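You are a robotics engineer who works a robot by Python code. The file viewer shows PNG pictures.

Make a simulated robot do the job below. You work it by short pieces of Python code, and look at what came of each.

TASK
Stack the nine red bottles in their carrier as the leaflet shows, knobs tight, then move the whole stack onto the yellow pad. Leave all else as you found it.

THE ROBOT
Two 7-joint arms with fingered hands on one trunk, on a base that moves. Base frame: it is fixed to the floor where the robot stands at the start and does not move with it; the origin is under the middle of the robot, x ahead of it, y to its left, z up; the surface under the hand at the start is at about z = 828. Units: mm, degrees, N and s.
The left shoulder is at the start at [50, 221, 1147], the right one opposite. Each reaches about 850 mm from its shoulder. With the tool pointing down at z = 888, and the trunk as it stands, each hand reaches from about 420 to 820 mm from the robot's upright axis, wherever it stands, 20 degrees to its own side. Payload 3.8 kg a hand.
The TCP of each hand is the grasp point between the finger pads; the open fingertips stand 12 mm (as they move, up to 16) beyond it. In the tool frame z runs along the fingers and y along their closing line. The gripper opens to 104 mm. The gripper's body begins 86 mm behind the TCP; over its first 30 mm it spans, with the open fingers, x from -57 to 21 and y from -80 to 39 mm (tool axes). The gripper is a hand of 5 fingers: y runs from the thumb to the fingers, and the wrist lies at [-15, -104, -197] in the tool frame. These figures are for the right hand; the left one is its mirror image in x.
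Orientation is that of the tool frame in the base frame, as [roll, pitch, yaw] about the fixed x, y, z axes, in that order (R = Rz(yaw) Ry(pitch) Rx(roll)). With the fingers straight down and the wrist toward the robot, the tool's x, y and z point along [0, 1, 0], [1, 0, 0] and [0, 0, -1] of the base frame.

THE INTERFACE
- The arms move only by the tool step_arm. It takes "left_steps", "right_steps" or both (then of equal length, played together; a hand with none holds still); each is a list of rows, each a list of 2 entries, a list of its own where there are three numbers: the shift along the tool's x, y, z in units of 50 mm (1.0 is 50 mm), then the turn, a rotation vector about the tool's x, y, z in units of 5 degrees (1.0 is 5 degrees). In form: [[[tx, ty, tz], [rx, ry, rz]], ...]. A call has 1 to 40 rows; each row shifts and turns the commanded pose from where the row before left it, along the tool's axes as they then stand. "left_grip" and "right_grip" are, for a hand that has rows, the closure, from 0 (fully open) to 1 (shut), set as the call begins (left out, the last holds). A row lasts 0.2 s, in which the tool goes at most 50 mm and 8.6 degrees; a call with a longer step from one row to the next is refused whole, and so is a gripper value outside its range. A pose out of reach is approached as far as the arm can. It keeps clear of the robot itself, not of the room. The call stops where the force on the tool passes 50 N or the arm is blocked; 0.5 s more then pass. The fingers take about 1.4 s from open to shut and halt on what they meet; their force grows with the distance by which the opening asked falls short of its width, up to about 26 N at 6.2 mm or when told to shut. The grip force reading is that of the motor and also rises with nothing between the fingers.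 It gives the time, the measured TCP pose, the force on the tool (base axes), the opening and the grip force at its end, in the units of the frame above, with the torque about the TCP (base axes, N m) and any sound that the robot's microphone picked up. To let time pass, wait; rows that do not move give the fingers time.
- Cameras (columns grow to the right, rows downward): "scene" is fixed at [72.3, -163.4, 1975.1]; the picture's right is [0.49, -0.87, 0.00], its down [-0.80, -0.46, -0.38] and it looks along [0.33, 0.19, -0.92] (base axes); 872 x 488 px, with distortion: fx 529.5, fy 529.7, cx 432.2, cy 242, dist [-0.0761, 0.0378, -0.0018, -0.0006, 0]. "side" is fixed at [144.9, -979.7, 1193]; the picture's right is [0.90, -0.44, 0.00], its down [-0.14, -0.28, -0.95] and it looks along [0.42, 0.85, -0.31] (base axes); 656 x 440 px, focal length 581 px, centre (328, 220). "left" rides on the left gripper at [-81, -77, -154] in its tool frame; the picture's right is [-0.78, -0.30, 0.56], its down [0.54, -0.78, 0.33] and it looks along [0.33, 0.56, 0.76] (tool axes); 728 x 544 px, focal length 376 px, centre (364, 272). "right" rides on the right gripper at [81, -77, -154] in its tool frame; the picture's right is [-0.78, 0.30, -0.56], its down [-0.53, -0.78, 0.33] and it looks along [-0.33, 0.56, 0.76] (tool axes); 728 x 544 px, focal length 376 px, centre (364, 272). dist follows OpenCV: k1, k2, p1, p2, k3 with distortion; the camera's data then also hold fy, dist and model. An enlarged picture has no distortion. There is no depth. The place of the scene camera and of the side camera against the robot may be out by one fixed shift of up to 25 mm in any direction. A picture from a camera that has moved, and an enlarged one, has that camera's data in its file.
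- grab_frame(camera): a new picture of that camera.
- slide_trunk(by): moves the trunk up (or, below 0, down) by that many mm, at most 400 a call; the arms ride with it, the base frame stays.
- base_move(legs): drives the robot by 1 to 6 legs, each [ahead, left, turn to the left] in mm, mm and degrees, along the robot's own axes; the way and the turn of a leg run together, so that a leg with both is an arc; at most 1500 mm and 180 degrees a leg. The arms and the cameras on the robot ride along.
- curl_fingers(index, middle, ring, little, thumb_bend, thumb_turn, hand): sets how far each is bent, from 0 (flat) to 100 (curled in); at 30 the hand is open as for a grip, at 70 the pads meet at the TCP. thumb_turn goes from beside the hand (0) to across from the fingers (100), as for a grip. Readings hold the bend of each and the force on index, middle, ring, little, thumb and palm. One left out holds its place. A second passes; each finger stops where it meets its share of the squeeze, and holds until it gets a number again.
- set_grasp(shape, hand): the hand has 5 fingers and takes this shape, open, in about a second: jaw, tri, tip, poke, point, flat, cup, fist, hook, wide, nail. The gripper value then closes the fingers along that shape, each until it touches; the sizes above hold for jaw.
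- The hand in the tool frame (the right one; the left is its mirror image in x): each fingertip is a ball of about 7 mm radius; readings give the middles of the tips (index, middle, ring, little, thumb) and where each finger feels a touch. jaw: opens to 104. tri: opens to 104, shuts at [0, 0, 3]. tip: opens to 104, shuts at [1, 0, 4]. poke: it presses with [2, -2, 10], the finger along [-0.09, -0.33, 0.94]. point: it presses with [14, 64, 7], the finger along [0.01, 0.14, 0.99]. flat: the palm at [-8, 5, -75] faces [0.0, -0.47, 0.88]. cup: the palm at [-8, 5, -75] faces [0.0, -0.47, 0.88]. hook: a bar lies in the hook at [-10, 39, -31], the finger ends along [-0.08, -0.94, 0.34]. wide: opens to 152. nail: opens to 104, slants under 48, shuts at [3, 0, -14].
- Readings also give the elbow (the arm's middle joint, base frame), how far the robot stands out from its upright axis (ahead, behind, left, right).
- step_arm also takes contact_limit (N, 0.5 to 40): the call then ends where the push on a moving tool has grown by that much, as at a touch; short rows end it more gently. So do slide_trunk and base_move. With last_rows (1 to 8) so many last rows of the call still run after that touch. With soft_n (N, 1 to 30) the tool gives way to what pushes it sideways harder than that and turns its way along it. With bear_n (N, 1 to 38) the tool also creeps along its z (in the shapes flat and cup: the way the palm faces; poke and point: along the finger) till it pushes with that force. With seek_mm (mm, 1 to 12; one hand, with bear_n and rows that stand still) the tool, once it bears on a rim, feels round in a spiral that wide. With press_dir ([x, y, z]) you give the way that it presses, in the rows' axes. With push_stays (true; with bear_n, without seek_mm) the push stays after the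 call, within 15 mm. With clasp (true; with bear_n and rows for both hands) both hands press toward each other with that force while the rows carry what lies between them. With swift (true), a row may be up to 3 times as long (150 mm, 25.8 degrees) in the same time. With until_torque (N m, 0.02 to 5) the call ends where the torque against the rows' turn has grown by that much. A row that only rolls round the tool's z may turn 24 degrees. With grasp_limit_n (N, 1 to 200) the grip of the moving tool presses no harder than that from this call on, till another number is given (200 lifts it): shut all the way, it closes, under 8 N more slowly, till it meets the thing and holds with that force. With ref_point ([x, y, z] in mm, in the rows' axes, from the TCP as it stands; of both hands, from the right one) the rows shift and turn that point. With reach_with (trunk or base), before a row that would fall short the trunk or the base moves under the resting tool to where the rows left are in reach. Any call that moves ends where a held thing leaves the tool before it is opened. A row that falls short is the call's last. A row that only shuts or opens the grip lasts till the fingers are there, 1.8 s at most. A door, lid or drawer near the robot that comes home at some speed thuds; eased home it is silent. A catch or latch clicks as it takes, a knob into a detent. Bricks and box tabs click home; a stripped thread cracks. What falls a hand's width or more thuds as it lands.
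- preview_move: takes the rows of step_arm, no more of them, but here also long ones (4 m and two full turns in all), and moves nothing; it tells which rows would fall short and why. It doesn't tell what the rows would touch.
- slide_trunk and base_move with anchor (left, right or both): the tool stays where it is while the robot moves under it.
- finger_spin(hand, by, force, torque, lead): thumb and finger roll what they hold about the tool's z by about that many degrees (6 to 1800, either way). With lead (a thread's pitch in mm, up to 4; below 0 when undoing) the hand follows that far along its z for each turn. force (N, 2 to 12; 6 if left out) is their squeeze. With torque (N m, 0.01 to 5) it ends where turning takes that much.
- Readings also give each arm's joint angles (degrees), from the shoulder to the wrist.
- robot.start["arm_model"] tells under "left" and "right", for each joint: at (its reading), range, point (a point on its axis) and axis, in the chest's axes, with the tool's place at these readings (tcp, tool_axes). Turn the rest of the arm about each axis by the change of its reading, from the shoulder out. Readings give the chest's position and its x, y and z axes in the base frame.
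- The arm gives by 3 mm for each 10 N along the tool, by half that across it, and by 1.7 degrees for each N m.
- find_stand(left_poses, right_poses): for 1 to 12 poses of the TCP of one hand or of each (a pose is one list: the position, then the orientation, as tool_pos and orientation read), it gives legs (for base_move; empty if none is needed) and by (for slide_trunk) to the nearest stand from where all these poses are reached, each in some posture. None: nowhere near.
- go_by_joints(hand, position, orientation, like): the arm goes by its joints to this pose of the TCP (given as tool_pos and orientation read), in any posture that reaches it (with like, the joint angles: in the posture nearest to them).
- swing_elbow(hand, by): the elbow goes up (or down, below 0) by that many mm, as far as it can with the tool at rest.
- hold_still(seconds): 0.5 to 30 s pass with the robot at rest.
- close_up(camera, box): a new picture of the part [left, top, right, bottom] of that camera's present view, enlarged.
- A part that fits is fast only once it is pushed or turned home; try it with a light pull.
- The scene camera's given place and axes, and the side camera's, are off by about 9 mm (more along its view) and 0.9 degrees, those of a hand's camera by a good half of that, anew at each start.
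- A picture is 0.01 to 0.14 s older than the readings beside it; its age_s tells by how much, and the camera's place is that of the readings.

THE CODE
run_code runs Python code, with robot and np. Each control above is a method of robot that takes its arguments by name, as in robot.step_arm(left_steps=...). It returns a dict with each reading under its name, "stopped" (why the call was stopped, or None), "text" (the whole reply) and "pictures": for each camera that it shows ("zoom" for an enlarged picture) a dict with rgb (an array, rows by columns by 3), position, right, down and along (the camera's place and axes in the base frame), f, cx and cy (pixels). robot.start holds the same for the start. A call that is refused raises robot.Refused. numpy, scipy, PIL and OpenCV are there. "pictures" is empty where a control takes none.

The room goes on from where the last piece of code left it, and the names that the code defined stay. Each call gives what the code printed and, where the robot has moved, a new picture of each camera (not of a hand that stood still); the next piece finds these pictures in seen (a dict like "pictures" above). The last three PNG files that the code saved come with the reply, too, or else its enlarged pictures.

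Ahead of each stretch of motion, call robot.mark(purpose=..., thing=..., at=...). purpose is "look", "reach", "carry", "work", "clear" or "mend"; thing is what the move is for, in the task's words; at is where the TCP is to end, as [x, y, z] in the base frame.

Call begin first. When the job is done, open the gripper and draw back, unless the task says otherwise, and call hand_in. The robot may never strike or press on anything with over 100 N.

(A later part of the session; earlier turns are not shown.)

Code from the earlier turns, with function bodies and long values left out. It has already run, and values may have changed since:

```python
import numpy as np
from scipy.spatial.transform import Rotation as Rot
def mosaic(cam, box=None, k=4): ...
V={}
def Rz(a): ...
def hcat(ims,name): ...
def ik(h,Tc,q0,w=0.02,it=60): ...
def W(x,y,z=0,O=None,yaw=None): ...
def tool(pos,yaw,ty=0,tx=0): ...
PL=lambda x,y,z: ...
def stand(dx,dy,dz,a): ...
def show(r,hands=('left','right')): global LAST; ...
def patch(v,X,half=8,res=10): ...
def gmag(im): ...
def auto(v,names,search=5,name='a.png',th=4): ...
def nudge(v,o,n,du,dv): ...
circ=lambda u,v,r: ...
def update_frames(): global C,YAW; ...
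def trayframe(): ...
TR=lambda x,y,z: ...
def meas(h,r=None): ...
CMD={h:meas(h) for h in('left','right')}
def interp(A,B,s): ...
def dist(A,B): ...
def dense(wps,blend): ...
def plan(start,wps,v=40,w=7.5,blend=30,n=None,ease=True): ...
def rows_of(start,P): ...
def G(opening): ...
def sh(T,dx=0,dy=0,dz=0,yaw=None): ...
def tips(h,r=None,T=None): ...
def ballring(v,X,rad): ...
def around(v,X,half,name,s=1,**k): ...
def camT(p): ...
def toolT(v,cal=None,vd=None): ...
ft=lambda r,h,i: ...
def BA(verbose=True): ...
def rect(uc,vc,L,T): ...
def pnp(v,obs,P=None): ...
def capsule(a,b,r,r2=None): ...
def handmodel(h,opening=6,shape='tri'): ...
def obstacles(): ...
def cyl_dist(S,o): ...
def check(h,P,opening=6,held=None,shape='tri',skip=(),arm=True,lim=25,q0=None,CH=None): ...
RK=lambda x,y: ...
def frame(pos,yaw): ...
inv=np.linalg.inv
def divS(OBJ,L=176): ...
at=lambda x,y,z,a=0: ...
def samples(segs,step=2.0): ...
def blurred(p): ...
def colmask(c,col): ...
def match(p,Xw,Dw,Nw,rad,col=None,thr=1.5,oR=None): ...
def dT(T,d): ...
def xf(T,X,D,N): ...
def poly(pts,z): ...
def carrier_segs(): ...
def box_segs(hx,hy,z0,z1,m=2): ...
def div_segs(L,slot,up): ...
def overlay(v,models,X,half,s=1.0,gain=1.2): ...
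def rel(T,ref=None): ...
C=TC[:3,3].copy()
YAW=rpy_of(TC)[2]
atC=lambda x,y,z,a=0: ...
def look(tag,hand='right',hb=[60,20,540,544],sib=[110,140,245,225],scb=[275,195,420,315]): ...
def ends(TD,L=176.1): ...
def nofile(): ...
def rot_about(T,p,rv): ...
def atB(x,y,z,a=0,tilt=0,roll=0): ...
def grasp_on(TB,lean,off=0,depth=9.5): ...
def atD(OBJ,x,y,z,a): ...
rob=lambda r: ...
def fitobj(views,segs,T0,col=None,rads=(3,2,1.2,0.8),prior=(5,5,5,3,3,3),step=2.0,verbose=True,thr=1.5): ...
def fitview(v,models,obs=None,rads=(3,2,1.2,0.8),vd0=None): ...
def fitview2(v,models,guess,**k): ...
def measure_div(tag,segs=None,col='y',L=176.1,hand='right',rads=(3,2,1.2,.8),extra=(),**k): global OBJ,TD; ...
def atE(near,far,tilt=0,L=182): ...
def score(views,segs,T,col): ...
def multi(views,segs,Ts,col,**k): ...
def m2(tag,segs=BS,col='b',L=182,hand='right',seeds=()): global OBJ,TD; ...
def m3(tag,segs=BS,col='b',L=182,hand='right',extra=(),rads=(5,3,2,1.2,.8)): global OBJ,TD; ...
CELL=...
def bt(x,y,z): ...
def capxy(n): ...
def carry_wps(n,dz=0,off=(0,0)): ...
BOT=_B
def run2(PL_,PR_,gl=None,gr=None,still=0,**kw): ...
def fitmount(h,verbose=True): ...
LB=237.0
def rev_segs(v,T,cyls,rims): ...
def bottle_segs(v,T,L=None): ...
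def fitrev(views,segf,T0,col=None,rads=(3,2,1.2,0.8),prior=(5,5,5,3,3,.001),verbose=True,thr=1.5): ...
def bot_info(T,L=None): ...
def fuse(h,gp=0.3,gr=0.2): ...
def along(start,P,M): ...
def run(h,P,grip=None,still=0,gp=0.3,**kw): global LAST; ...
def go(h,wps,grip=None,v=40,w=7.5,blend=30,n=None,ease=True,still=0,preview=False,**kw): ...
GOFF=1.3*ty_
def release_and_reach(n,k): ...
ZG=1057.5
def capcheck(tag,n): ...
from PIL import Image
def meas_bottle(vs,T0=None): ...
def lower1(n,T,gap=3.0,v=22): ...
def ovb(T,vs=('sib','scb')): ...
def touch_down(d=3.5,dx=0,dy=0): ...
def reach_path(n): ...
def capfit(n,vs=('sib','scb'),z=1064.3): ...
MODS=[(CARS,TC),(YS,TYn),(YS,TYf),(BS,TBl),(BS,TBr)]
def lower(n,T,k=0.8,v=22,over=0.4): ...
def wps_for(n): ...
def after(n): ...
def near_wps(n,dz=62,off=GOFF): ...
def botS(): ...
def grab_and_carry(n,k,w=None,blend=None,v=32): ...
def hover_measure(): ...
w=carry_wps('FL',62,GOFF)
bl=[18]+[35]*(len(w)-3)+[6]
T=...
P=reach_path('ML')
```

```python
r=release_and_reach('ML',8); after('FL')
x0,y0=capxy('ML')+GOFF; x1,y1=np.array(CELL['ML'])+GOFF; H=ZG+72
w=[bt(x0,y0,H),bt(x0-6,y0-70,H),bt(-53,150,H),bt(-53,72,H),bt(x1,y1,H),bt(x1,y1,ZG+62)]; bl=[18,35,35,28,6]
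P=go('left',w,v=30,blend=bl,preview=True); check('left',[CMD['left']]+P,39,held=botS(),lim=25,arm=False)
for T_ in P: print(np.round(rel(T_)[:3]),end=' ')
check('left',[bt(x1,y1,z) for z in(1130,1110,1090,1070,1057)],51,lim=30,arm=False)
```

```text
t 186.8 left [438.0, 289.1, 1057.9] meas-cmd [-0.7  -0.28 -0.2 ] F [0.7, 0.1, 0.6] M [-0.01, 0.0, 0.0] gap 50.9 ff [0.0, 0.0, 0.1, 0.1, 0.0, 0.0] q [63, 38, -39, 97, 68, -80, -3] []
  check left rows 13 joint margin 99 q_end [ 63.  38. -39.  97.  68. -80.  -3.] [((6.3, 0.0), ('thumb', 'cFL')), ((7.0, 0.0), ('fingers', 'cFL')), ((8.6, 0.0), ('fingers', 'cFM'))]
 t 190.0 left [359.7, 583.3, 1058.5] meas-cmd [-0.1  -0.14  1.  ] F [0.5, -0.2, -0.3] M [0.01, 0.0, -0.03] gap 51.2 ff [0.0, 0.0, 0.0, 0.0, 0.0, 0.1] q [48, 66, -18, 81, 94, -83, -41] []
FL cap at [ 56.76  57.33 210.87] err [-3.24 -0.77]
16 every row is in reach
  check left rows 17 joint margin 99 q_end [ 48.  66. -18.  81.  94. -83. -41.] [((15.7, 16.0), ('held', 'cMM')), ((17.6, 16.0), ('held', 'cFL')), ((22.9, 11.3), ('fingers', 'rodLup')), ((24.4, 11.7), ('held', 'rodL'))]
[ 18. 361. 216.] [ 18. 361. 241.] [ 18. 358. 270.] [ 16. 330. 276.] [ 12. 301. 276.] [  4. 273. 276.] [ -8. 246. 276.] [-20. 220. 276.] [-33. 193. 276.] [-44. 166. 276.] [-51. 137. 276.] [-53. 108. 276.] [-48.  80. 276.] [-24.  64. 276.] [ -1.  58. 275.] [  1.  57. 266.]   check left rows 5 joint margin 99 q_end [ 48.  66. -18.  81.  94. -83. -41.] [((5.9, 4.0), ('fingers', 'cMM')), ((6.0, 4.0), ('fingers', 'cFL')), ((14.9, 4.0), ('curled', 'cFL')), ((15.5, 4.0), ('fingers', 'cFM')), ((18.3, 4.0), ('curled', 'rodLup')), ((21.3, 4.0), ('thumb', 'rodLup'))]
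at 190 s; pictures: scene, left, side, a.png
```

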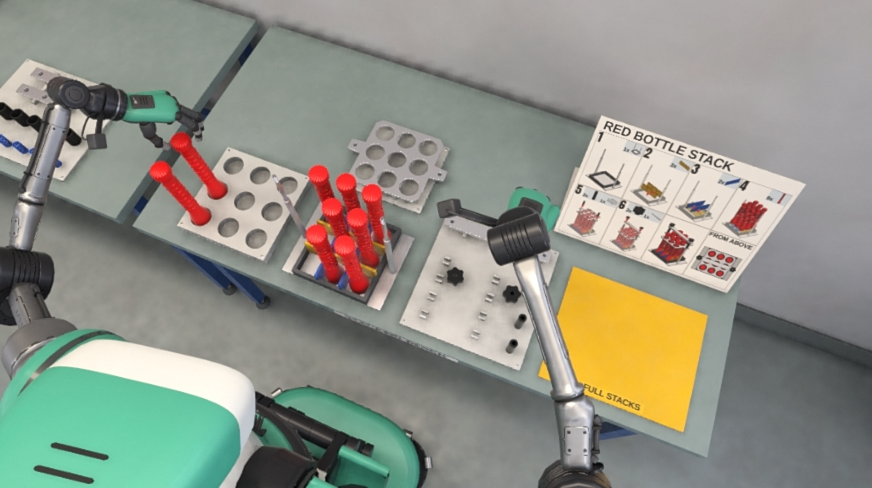

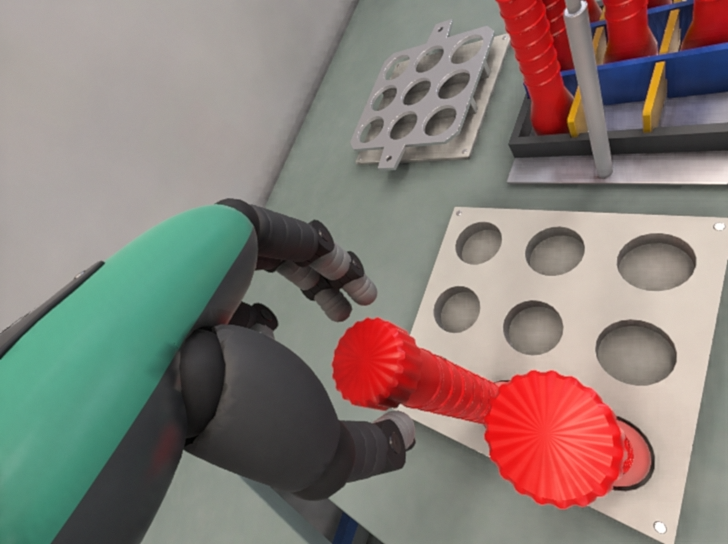

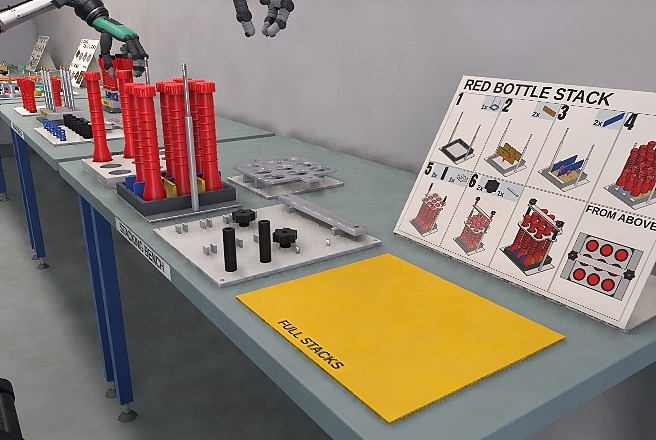

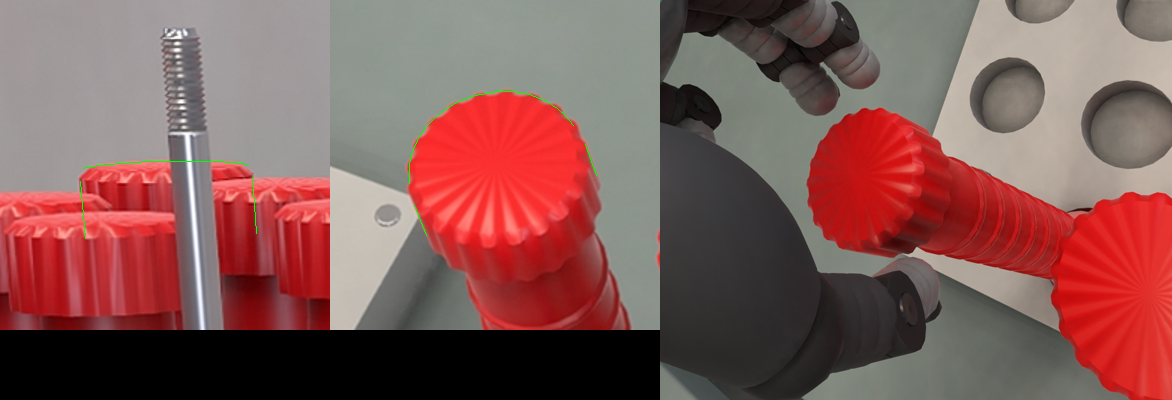

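```python
BOT['cFL']=(W(56.8,57.3)[:2],827,1064,19.5)
if grab_and_carry('ML',8,w,bl,v=30): T=hover_measure()
```

```text
t 192.1 left [359.8, 583.2, 1058.6] meas-cmd [ 0.03 -0.2   0.8 ] F [0.5, -0.9, -0.4] M [0.0, 0.02, -0.02] gap 29.6 ff [6.7, 5.5, 0.1, 0.0, 11.8, 0.1] q [48, 66, -18, 81, 94, -83, -41] []
 t 196.2 left [382.1, 279.0, 1119.8] meas-cmd [ 1.31 -1.32  0.3 ] F [-0.3, 0.7, -0.3] M [-0.01, 0.0, -0.03] gap 30.4 ff [6.9, 5.4, 0.0, 0.1, 11.7, 0.0] q [66, 43, -36, 109, 73, -87, 6] []
  view lb vd [-0.18  0.31  0.34 -0.    0.01 -0.01] n 1449 med 0.15
  view lb vd [-0.2   0.31  0.34 -0.    0.   -0.01] n 1451 med 0.15
tool [  1.6   56.38 265.93] cmd [  1.64  56.86 266.25]
  fit ['lb n=291 med=0.24', 'scb n=277 med=0.29'] d [-1.27 -1.09 -1.15  2.28 -0.33 -0.  ]
top,foot (array([  0.25,  55.94, 271.11]), array([ 2.46, 65.03, 34.29]))
at 196 s; pictures: scene, left, side, a.png
```

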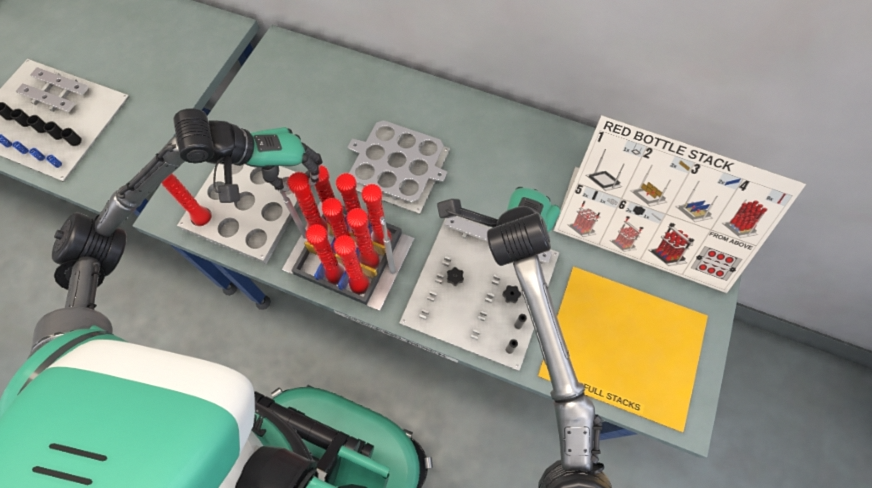

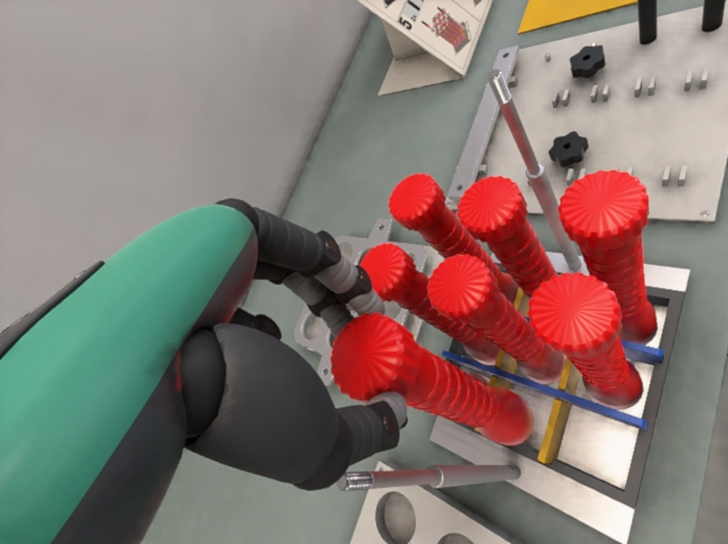

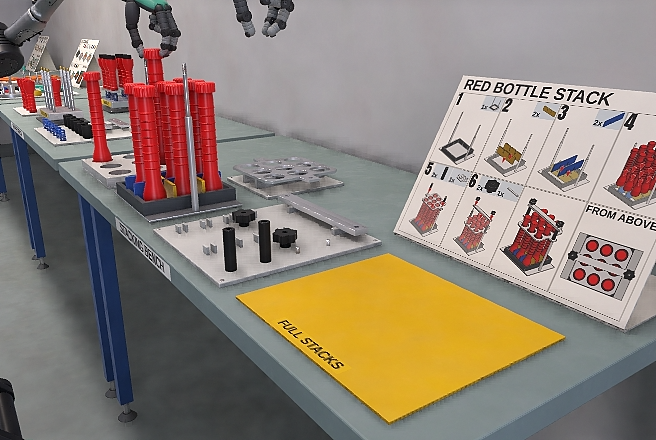

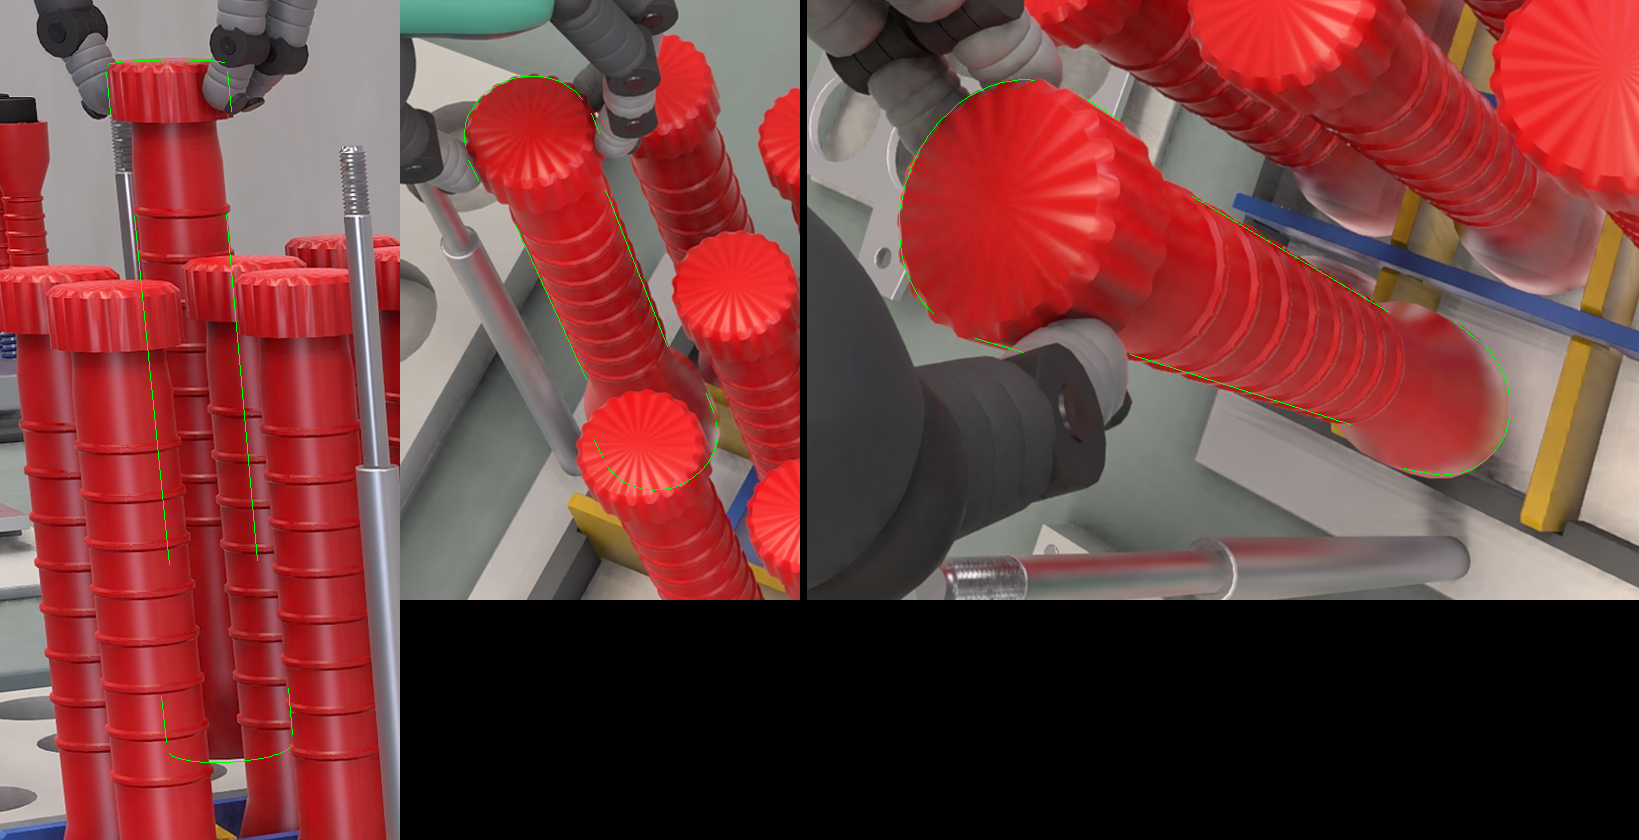

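```python
def upright(T,n,zfoot,k=1.0,off=(0,0)):
    """tool pose that sets the held bottle T upright over cell n"""
    a=T[:3,2]; rv=np.cross(a,[0,0,1]); R=Rot.from_rotvec(rv*k).as_matrix()
    Tn=T.copy(); Tn[:3,:3]=R@T[:3,:3]
    ft=(Tn@[0,0,-LB,1])[:3]; tgt=W(*(np.array(CELL[n])+off),C[2]+zfoot); Tn[:3,3]+=tgt-ft
    return Tn@inv(T)@CMD['left'],Tn
A,Tn=upright(T,'ML',27.5)
print(rel(A),rel(CMD['left']))
check('left',[A,sh(A,dz=-30),sh(A,dz=-54)],48,lim=20,arm=False)
r=go('left',[A],n=2,ease=False,still=2,gp=0.0)
look('b','left',[300,250,728,544],[110,30,229,220],[245,130,405,315])
Tt=fitview2('lb',MODS,CMD['left']); print('tool',rel(Tt)[:3],'cmd',rel(CMD['left'])[:3])
T=meas_bottle(['lb','scb'],Tn)
hcat([overlay(v,[(bottle_segs(v,T),T)],(T@[0,0,-(120 if v!='lb' else 80),1])[:3],{'sib':(200,420),'scb':(200,300),'lb':(420,300)}[v],s=1.0) for v in ('sib','scb','lb')],'a.png')
```

```text
[  1.7   58.93 259.57 175.94   2.07  46.02] [  1.64  56.86 266.25 177.04   0.05  46.04]
  check left rows 3 joint margin 99 q_end [ 66.  43. -36. 109.  73. -87.   6.] [((2.0, 2.0), ('fingers', 'cFL')), ((7.9, 2.0), ('fingers', 'cMM')), ((15.8, 2.0), ('curled', 'cFL')), ((17.1, 2.0), ('curled', 'rodLup')), ((18.1, 2.0), ('fingers', 'cFM')), ((18.4, 2.0), ('thumb', 'rodLup'))]
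 t 197.2 left [381.7, 281.1, 1113.3] meas-cmd [ 0.7  -0.89  0.39] F [0.9, 0.1, -0.2] M [-0.03, 0.04, -0.01] gap 30.5 ff [7.4, 5.4, 0.0, 0.0, 12.2, 0.0] q [64, 44, -35, 109, 74, -85, 6] []
  view lb vd [-0.43 -0.22 -0.2  -0.04  0.01  0.03] n 1423 med 0.16
  view lb vd [-0.45 -0.2  -0.2  -0.05  0.01  0.03] n 1432 med 0.15
tool [  1.27  57.99 259.65] cmd [  1.7   58.93 259.57]
  fit ['lb n=292 med=0.21', 'scb n=270 med=0.31'] d [-0.79 -0.62  0.68 -0.18 -0.07 -0.  ]
top,foot (array([ -0.5 ,  57.69, 265.16]), array([-0.64, 56.81, 28.16]))
at 197 s; pictures: scene, left, side, a.png
```

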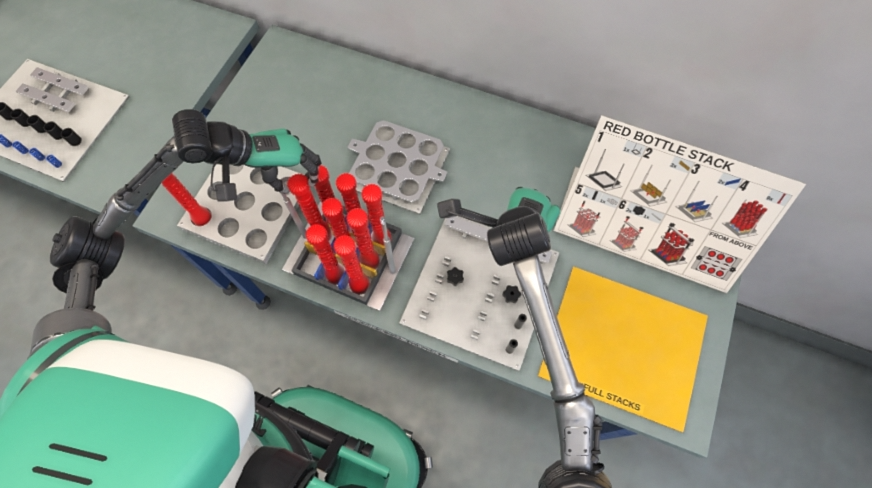

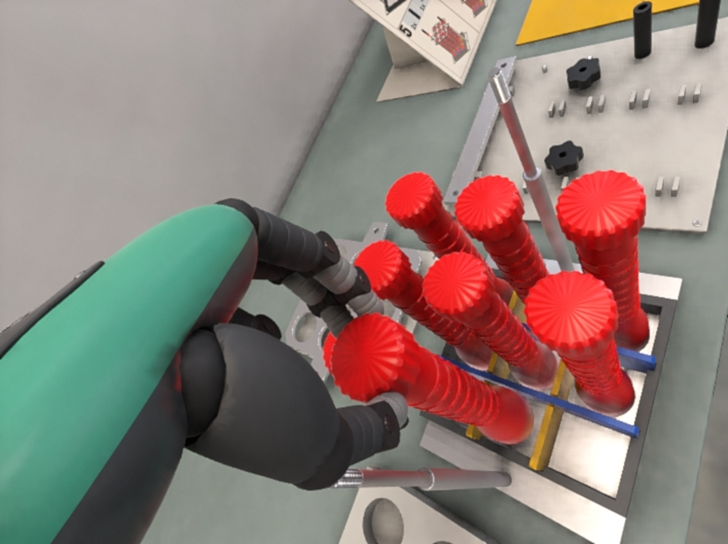

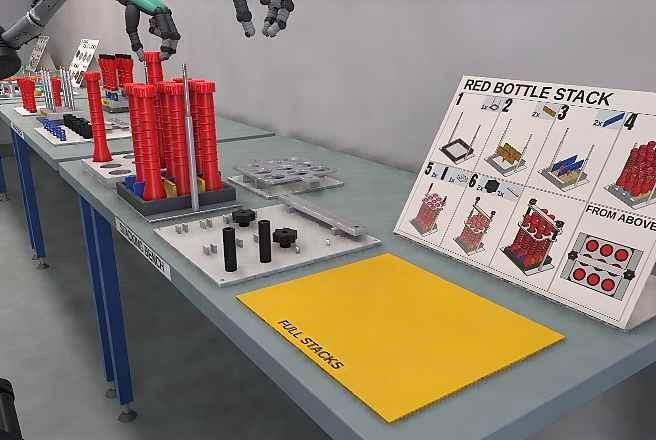

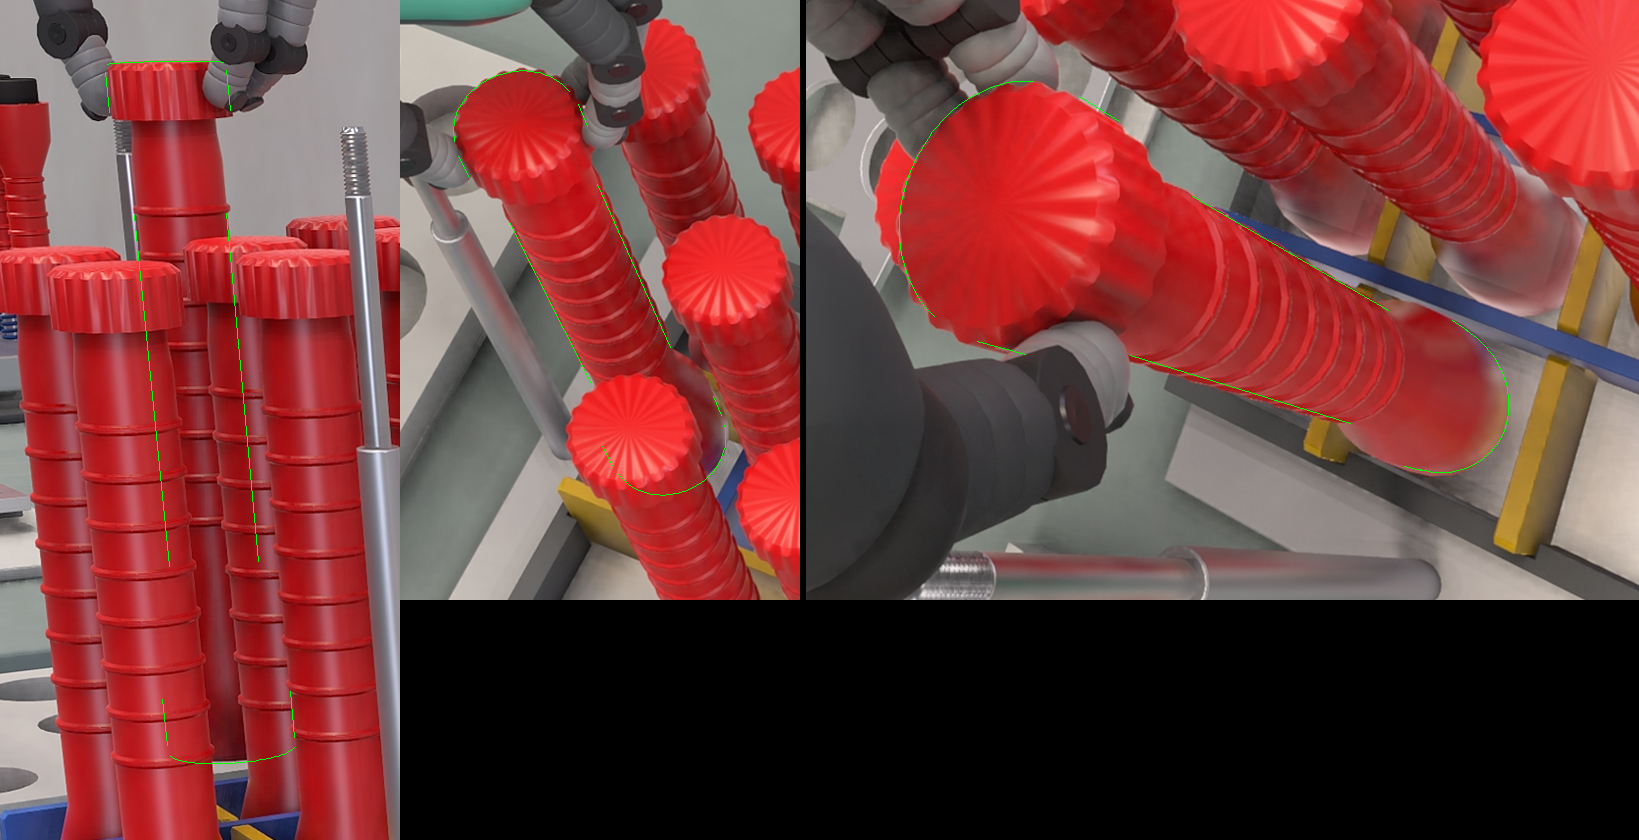

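```python
r=lower('ML',sh(T,*(Rz(YAW)@np.array([0.6,0.2,0.5])))); print(LAST['left_mean force'])
BOT['cML']=(W(*CELL['ML'])[:2],827,1064,19.5)
P=reach_path('NL'); check('left',[CMD['left']]+P,46,arm=False,lim=20,skip=('botNL',))
print(robot.preview_move(left_steps=rows_of(CMD['left'],P))['text'].split('\n')[0])
```

```text
shift [0.06 0.81] height 54.770874385879125
 t 198.9 left [380.7, 282.7, 1060.5] meas-cmd [-0.15 -0.09  2.76] F [-0.5, -0.3, 2.4] M [0.0, -0.01, -0.01] gap 30.5 ff [7.5, 4.6, 0.1, 0.0, 12.2, 0.0] q [56, 46, -36, 111, 71, -79, 4] []
[-0.14, -0.14, 2.11]
  check left rows 15 joint margin 99 q_end [ 56.  46. -36. 111.  71. -79.   4.] [((1.4, 0.0), ('fingers', 'cFL')), ((2.0, 0.7), ('thumb', 'cML')), ((3.3, 0.3), ('fingers', 'cML')), ((8.7, 0.0), ('fingers', 'cMM')), ((14.7, 0.0), ('curled', 'cFL')), ((16.3, 0.0), ('curled', 'rodLup')), ((16.4, 0.0), ('curled', 'cML')), ((16.8, 4.7), ('fingers', 'rodLup'))]
every row is in reach
at 199 s; pictures: scene, left, side
```

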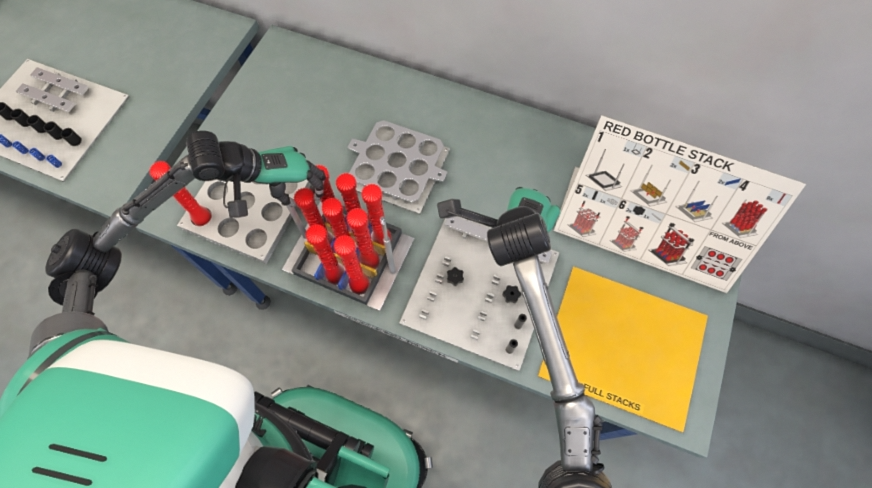

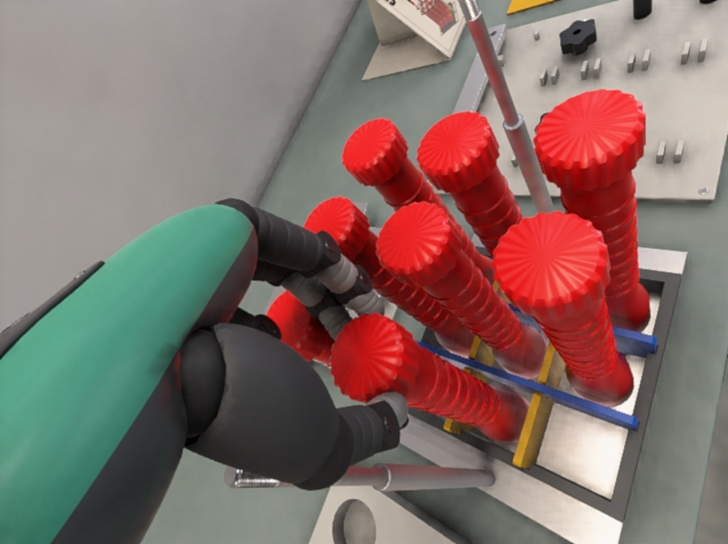

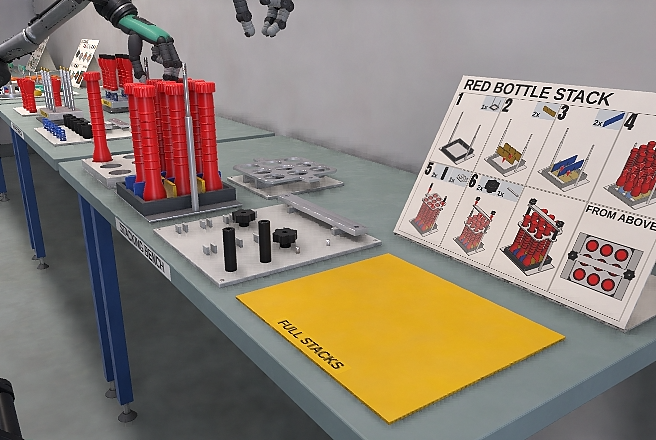

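```python
robot.mark(purpose="clear",thing="red bottle 8",at=list(sh(CMD['left'],dz=70)[:3,3]))
go('left',[],grip=G(46),still=1)
x0,y0=capxy('NL')+GOFF+np.array([-0.7,0.7])
robot.mark(purpose="reach",thing="red bottle 9",at=list(bt(x0,y0,ZG)[:3,3]))
BOT.pop('botNL',None)
S=CMD['left'].copy()
P=[sh(S,dz=8),sh(S,dz=24)]; P+=plan(P[-1],[sh(S,dz=1135-S[2,3]),bt(x0,y0,1135),bt(x0,y0,1092)],38,blend=[30,40],ease=False)
check('left',[S]+P,46,arm=False,lim=14)
run('left',P,gp=0.0)
run('left',[bt(x0,y0,z) for z in(1085,1075,1064,ZG-0.5)],grip=G(51),still=1)
after('ML'); capfit('FL',vs=('scb',))
w=carry_wps('NL',62,GOFF); bl=[18]+[35]*(len(w)-3)+[6]
P=go('left',w,v=32,blend=bl,preview=True); check('left',[CMD['left']]+P,39,held=botS(),lim=25,arm=False)
```

```text
t 200.4 left [380.1, 283.6, 1058.6] meas-cmd [-0.75  0.81  0.86] F [0.2, -0.1, 0.1] M [0.0, 0.0, 0.0] gap 46.0 ff [0.0, 0.1, 0.0, 0.0, 0.0, 0.1] q [56, 46, -36, 111, 71, -79, 4] []
  check left rows 14 joint margin 99 q_end [ 56.  46. -36. 111.  71. -79.   4.] [((1.4, 0.0), ('fingers', 'cFL')), ((2.0, 1.0), ('thumb', 'cML')), ((3.3, 1.0), ('fingers', 'cML')), ((8.7, 0.0), ('fingers', 'cMM'))]
 t 203.7 left [282.2, 573.8, 1091.5] meas-cmd [-1.85  0.13 -0.5 ] F [-0.5, 0.2, -1.2] M [0.01, 0.01, 0.02] gap 45.8 ff [0.1, 0.1, 0.0, 0.0, 0.0, 0.1] q [14, 75, 16, 96, 102, -84, -37] []
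 t 204.9 left [284.4, 574.0, 1057.2] meas-cmd [0.35 0.33 0.2 ] F [0.9, 0.0, -0.8] M [-0.02, 0.02, -0.03] gap 49.6 ff [0.1, 0.0, 0.0, 0.0, 0.0, 0.1] q [9, 71, 19, 98, 98, -83, -38] []
ML cap at [ -0.32  56.76 210.96] err [-0.32 -1.34]
FL cap at [ 56.75  57.33 210.87] err [-3.25 -0.77]
14 every row is in reach
  check left rows 15 joint margin 99 q_end [  9.  71.  19.  98.  98. -83. -38.] [((15.7, 14.0), ('held', 'cNM')), ((17.6, 14.0), ('held', 'cML'))]
at 205 s; pictures: scene, left, side, a.png
```

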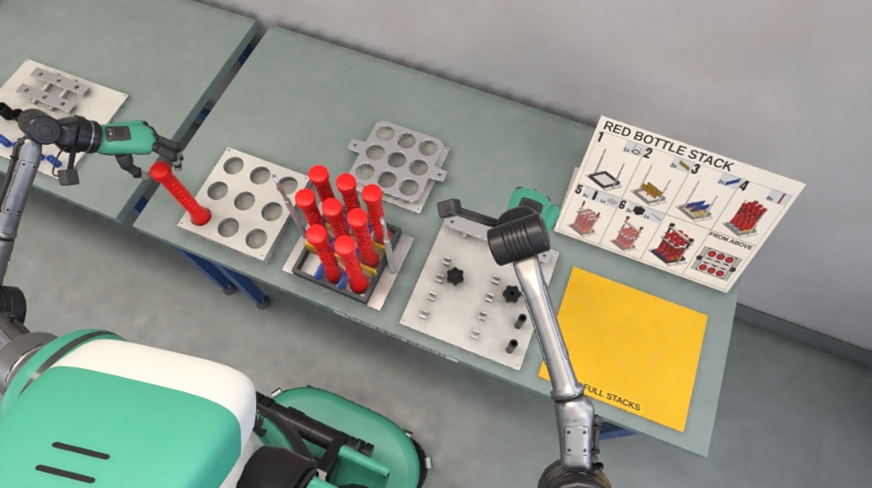

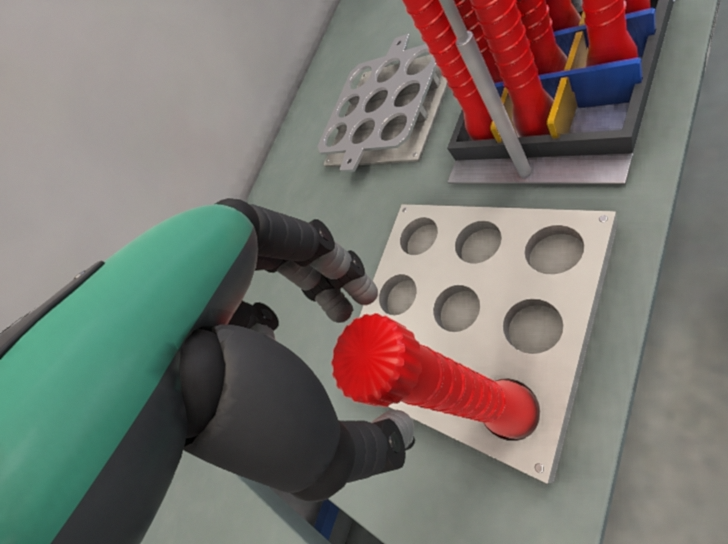

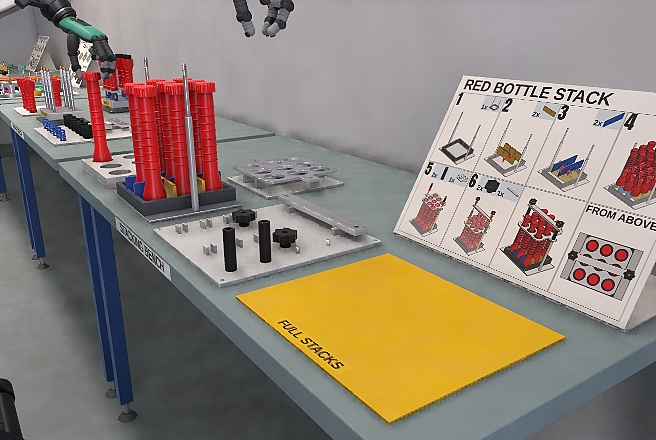

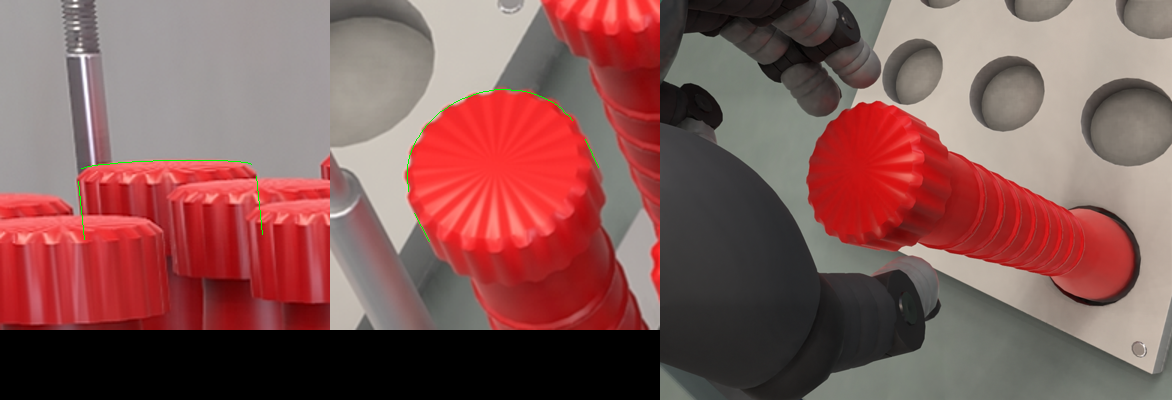

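```python
if grab_and_carry('NL',9,w,bl): T=hover_measure()
```

```text
t 207.2 left [284.4, 574.0, 1057.4] meas-cmd [0.24 0.23 0.34] F [0.3, -0.5, -0.3] M [-0.02, 0.03, -0.01] gap 31.6 ff [5.5, 4.6, 0.0, 0.0, 9.8, 0.1] q [9, 71, 19, 98, 98, -83, -38] []
 t 210.8 left [321.8, 272.8, 1119.4] meas-cmd [ 0.53  0.01 -0.1 ] F [-0.2, 0.3, -0.1] M [0.03, 0.03, -0.01] gap 30.9 ff [5.8, 5.4, 0.0, 0.1, 10.8, 0.0] q [61, 50, -33, 123, 76, -87, 14] []
  view lb vd [-1.66  0.31  0.54  0.04  0.08  0.09] n 1348 med 0.17
  view lb vd [-1.68  0.34  0.56  0.03  0.08  0.09] n 1344 med 0.16
tool [-59.14  57.09 264.76] cmd [-58.54  57.29 266.22]
  fit ['lb n=292 med=0.21', 'scb n=285 med=0.29'] d [-2.25 -1.84 -1.14  0.12  0.58 -0.  ]
top,foot (array([-60.99,  55.74, 271.08]), array([-63.65,  56.43,  34.09]))
at 211 s; pictures: scene, left, side, a.png
```

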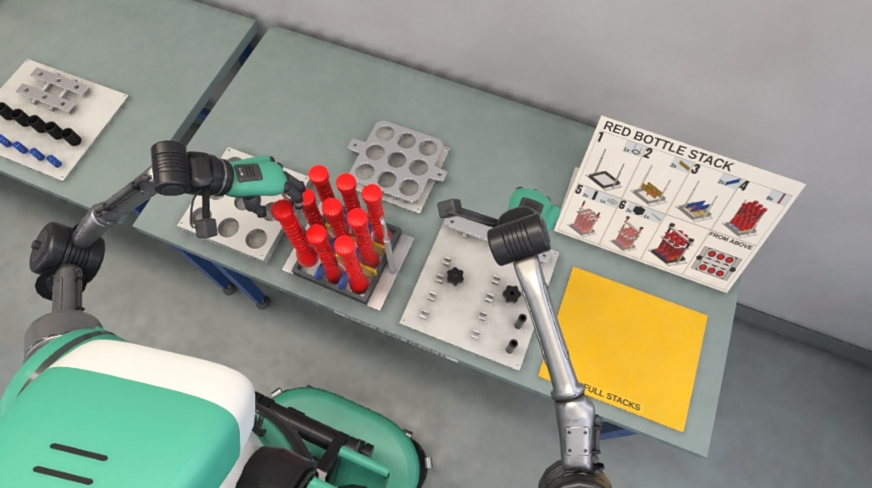

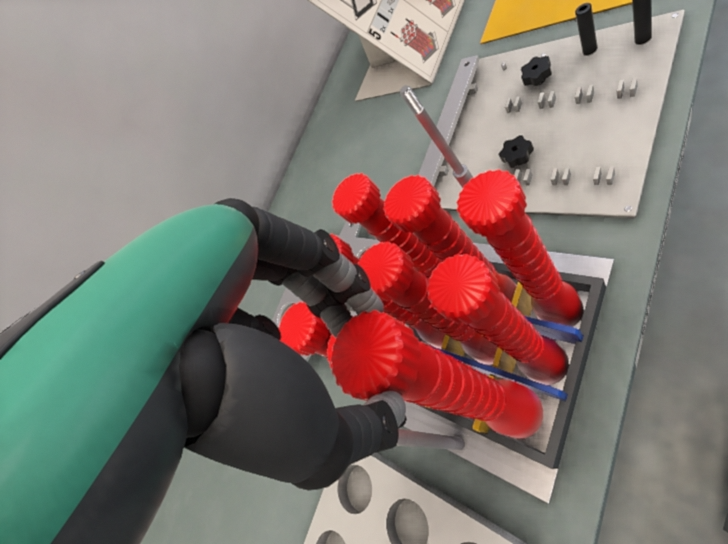

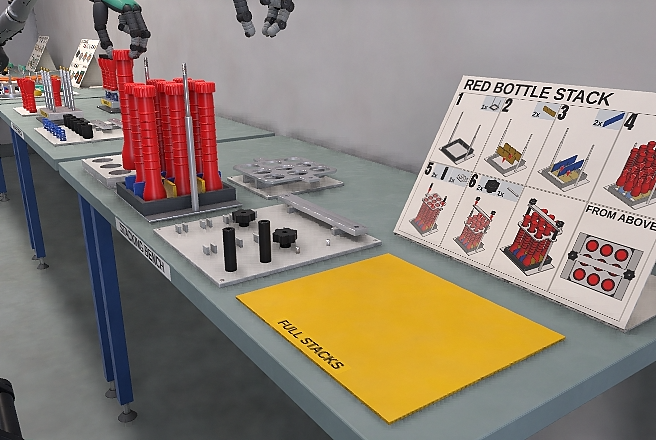

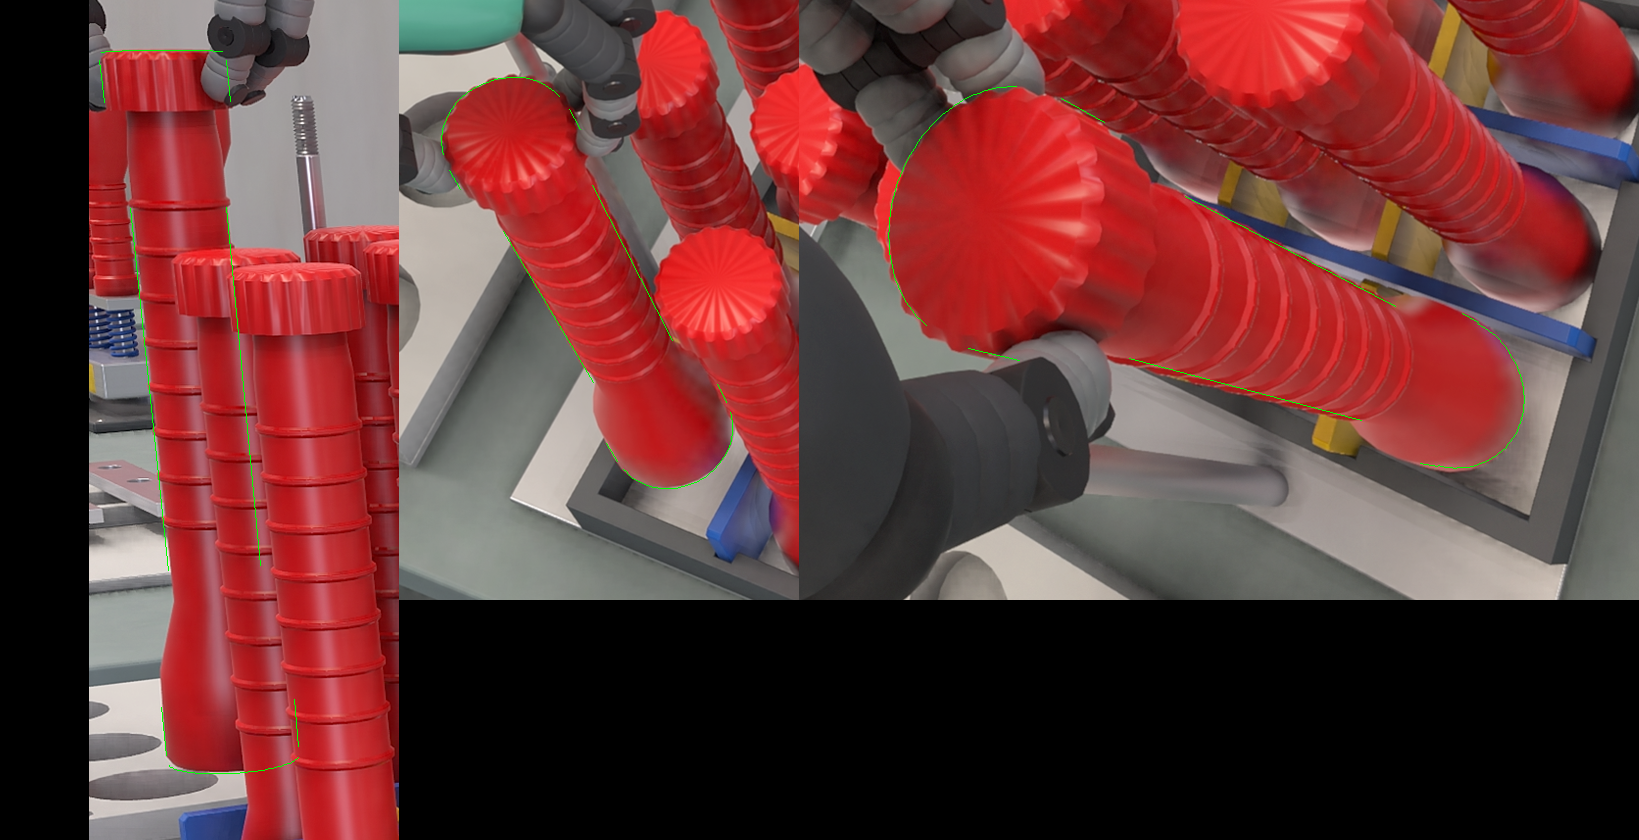

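```python
r=lower('NL',sh(T,*(Rz(YAW)@np.array([0.4,0.1,0.4])))); print(LAST['left_mean force'])
BOT['cNL']=(W(*CELL['NL'])[:2],827,1064,19.5)
check('left',[CMD['left'],sh(CMD['left'],dz=60)],47,arm=False,lim=20)
V['lf']=mosaic('side',[395,70,656,330],5); Image.fromarray(V['lf']['rgb']).save('a.png')
print(LAST['text'])
```

```text
shift [2.61 1.21] height 60.60591291389392
 t 212.5 left [323.9, 274.4, 1059.0] meas-cmd [ 0.24 -0.22  0.54] F [0.1, 0.1, 0.6] M [0.0, 0.02, 0.0] gap 30.9 ff [5.8, 5.5, 0.0, 0.0, 10.9, 0.0] q [52, 53, -34, 125, 71, -79, 11] []
[-0.08, 0.37, 0.82]
  check left rows 2 joint margin 99 q_end [ 52.  53. -34. 125.  71. -79.  11.] [((0.4, 0.0), ('thumb', 'cNL')), ((3.4, 0.0), ('fingers', 'cML')), ((5.8, 0.0), ('fingers', 'cNL')), ((8.9, 0.0), ('fingers', 'cNM')), ((16.0, 0.0), ('fingers', 'cMM')), ((16.4, 0.0), ('curled', 'cML')), ((18.0, 0.0), ('curled', 'cNL'))]
clock: 212.5
left_tool_pos: [323.9, 274.4, 1059.0]
left_orientation: [176.8, -0.1, 53.2]
left_ft_force: [0.1, 0.1, 0.6]
left_mean force: [-0.08, 0.37, 0.82]
left_torque: [0.0, 0.02, 0.0]
left_finger_gap: 30.9
left_finger_force: 12.6
left_shape: tri
left_bend: [58.0, 59.0, 100.0, 100.0, 57.0, 100.0]
left_finger forces: [5.8, 5.5, 0.0, 0.0, 10.9, 0.0]
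left_fingertips: [[-7.4, 22.8, 3.2], [9.2, 20.2, 4.2], [25.2, -3.8, -66.2], [36.7, -4.8, -70.3], [-0.5, -24.8, 2.8]]
left_touch: [[-7.2, 18.4, 4.1], [6.6, 16.6, 4.3], -, -, [0.2, -20.8, 3.3]]
left_joint angles: [51.8, 53.4, -34.5, 124.8, 71.1, -78.9, 11.1]
left_elbow: [28.7, 560.0, 1099.5]
right_tool_pos: [468.6, -109.0, 1165.9]
right_orientation: [-179.8, 0.0, 97.3]
right_ft_force: [-0.2, -0.2, 0.7]
right_mean force: [0.52, -0.02, 0.16]
right_torque: [-0.01, -0.04, 0.0]
right_finger_gap: 14.5
right_finger_force: 0.0
right_shape: tri
right_bend: [64.0, 63.0, 95.0, 96.0, 65.0, 100.0]
right_finger forces: [0.1, 0.1, 0.0, 0.1, 0.1, 0.0]
right_fingertips: [[7.9, 15.5, 4.2], [-9.2, 14.8, 4.1], [-24.8, -7.4, -55.1], [-36.3, -7.8, -62.0], [-0.3, -16.4, 3.8]]
right_joint angles: [118.6, 63.5, -93.5, 102.4, -99.1, 76.7, -139.8]
right_elbow: [135.9, -349.9, 1268.8]
left joints allow a turn about the tool's z of: [180.0, -150.0]
trunk travel left (down, up): [-282.0, 174.0]
robot x, y, heading: [-101.9, 91.5, 7.3]
stands out: [594.0, 387.0, 524.0, 537.0]
chest position: [-107.0, 90.8, 1212.0]
chest axes: [[0.9886, 0.1275, -0.0806], [-0.1279, 0.9918, 0.0], [0.08, 0.0103, 0.9967]]
at 213 s; pictures: scene, left, side, a.png
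```

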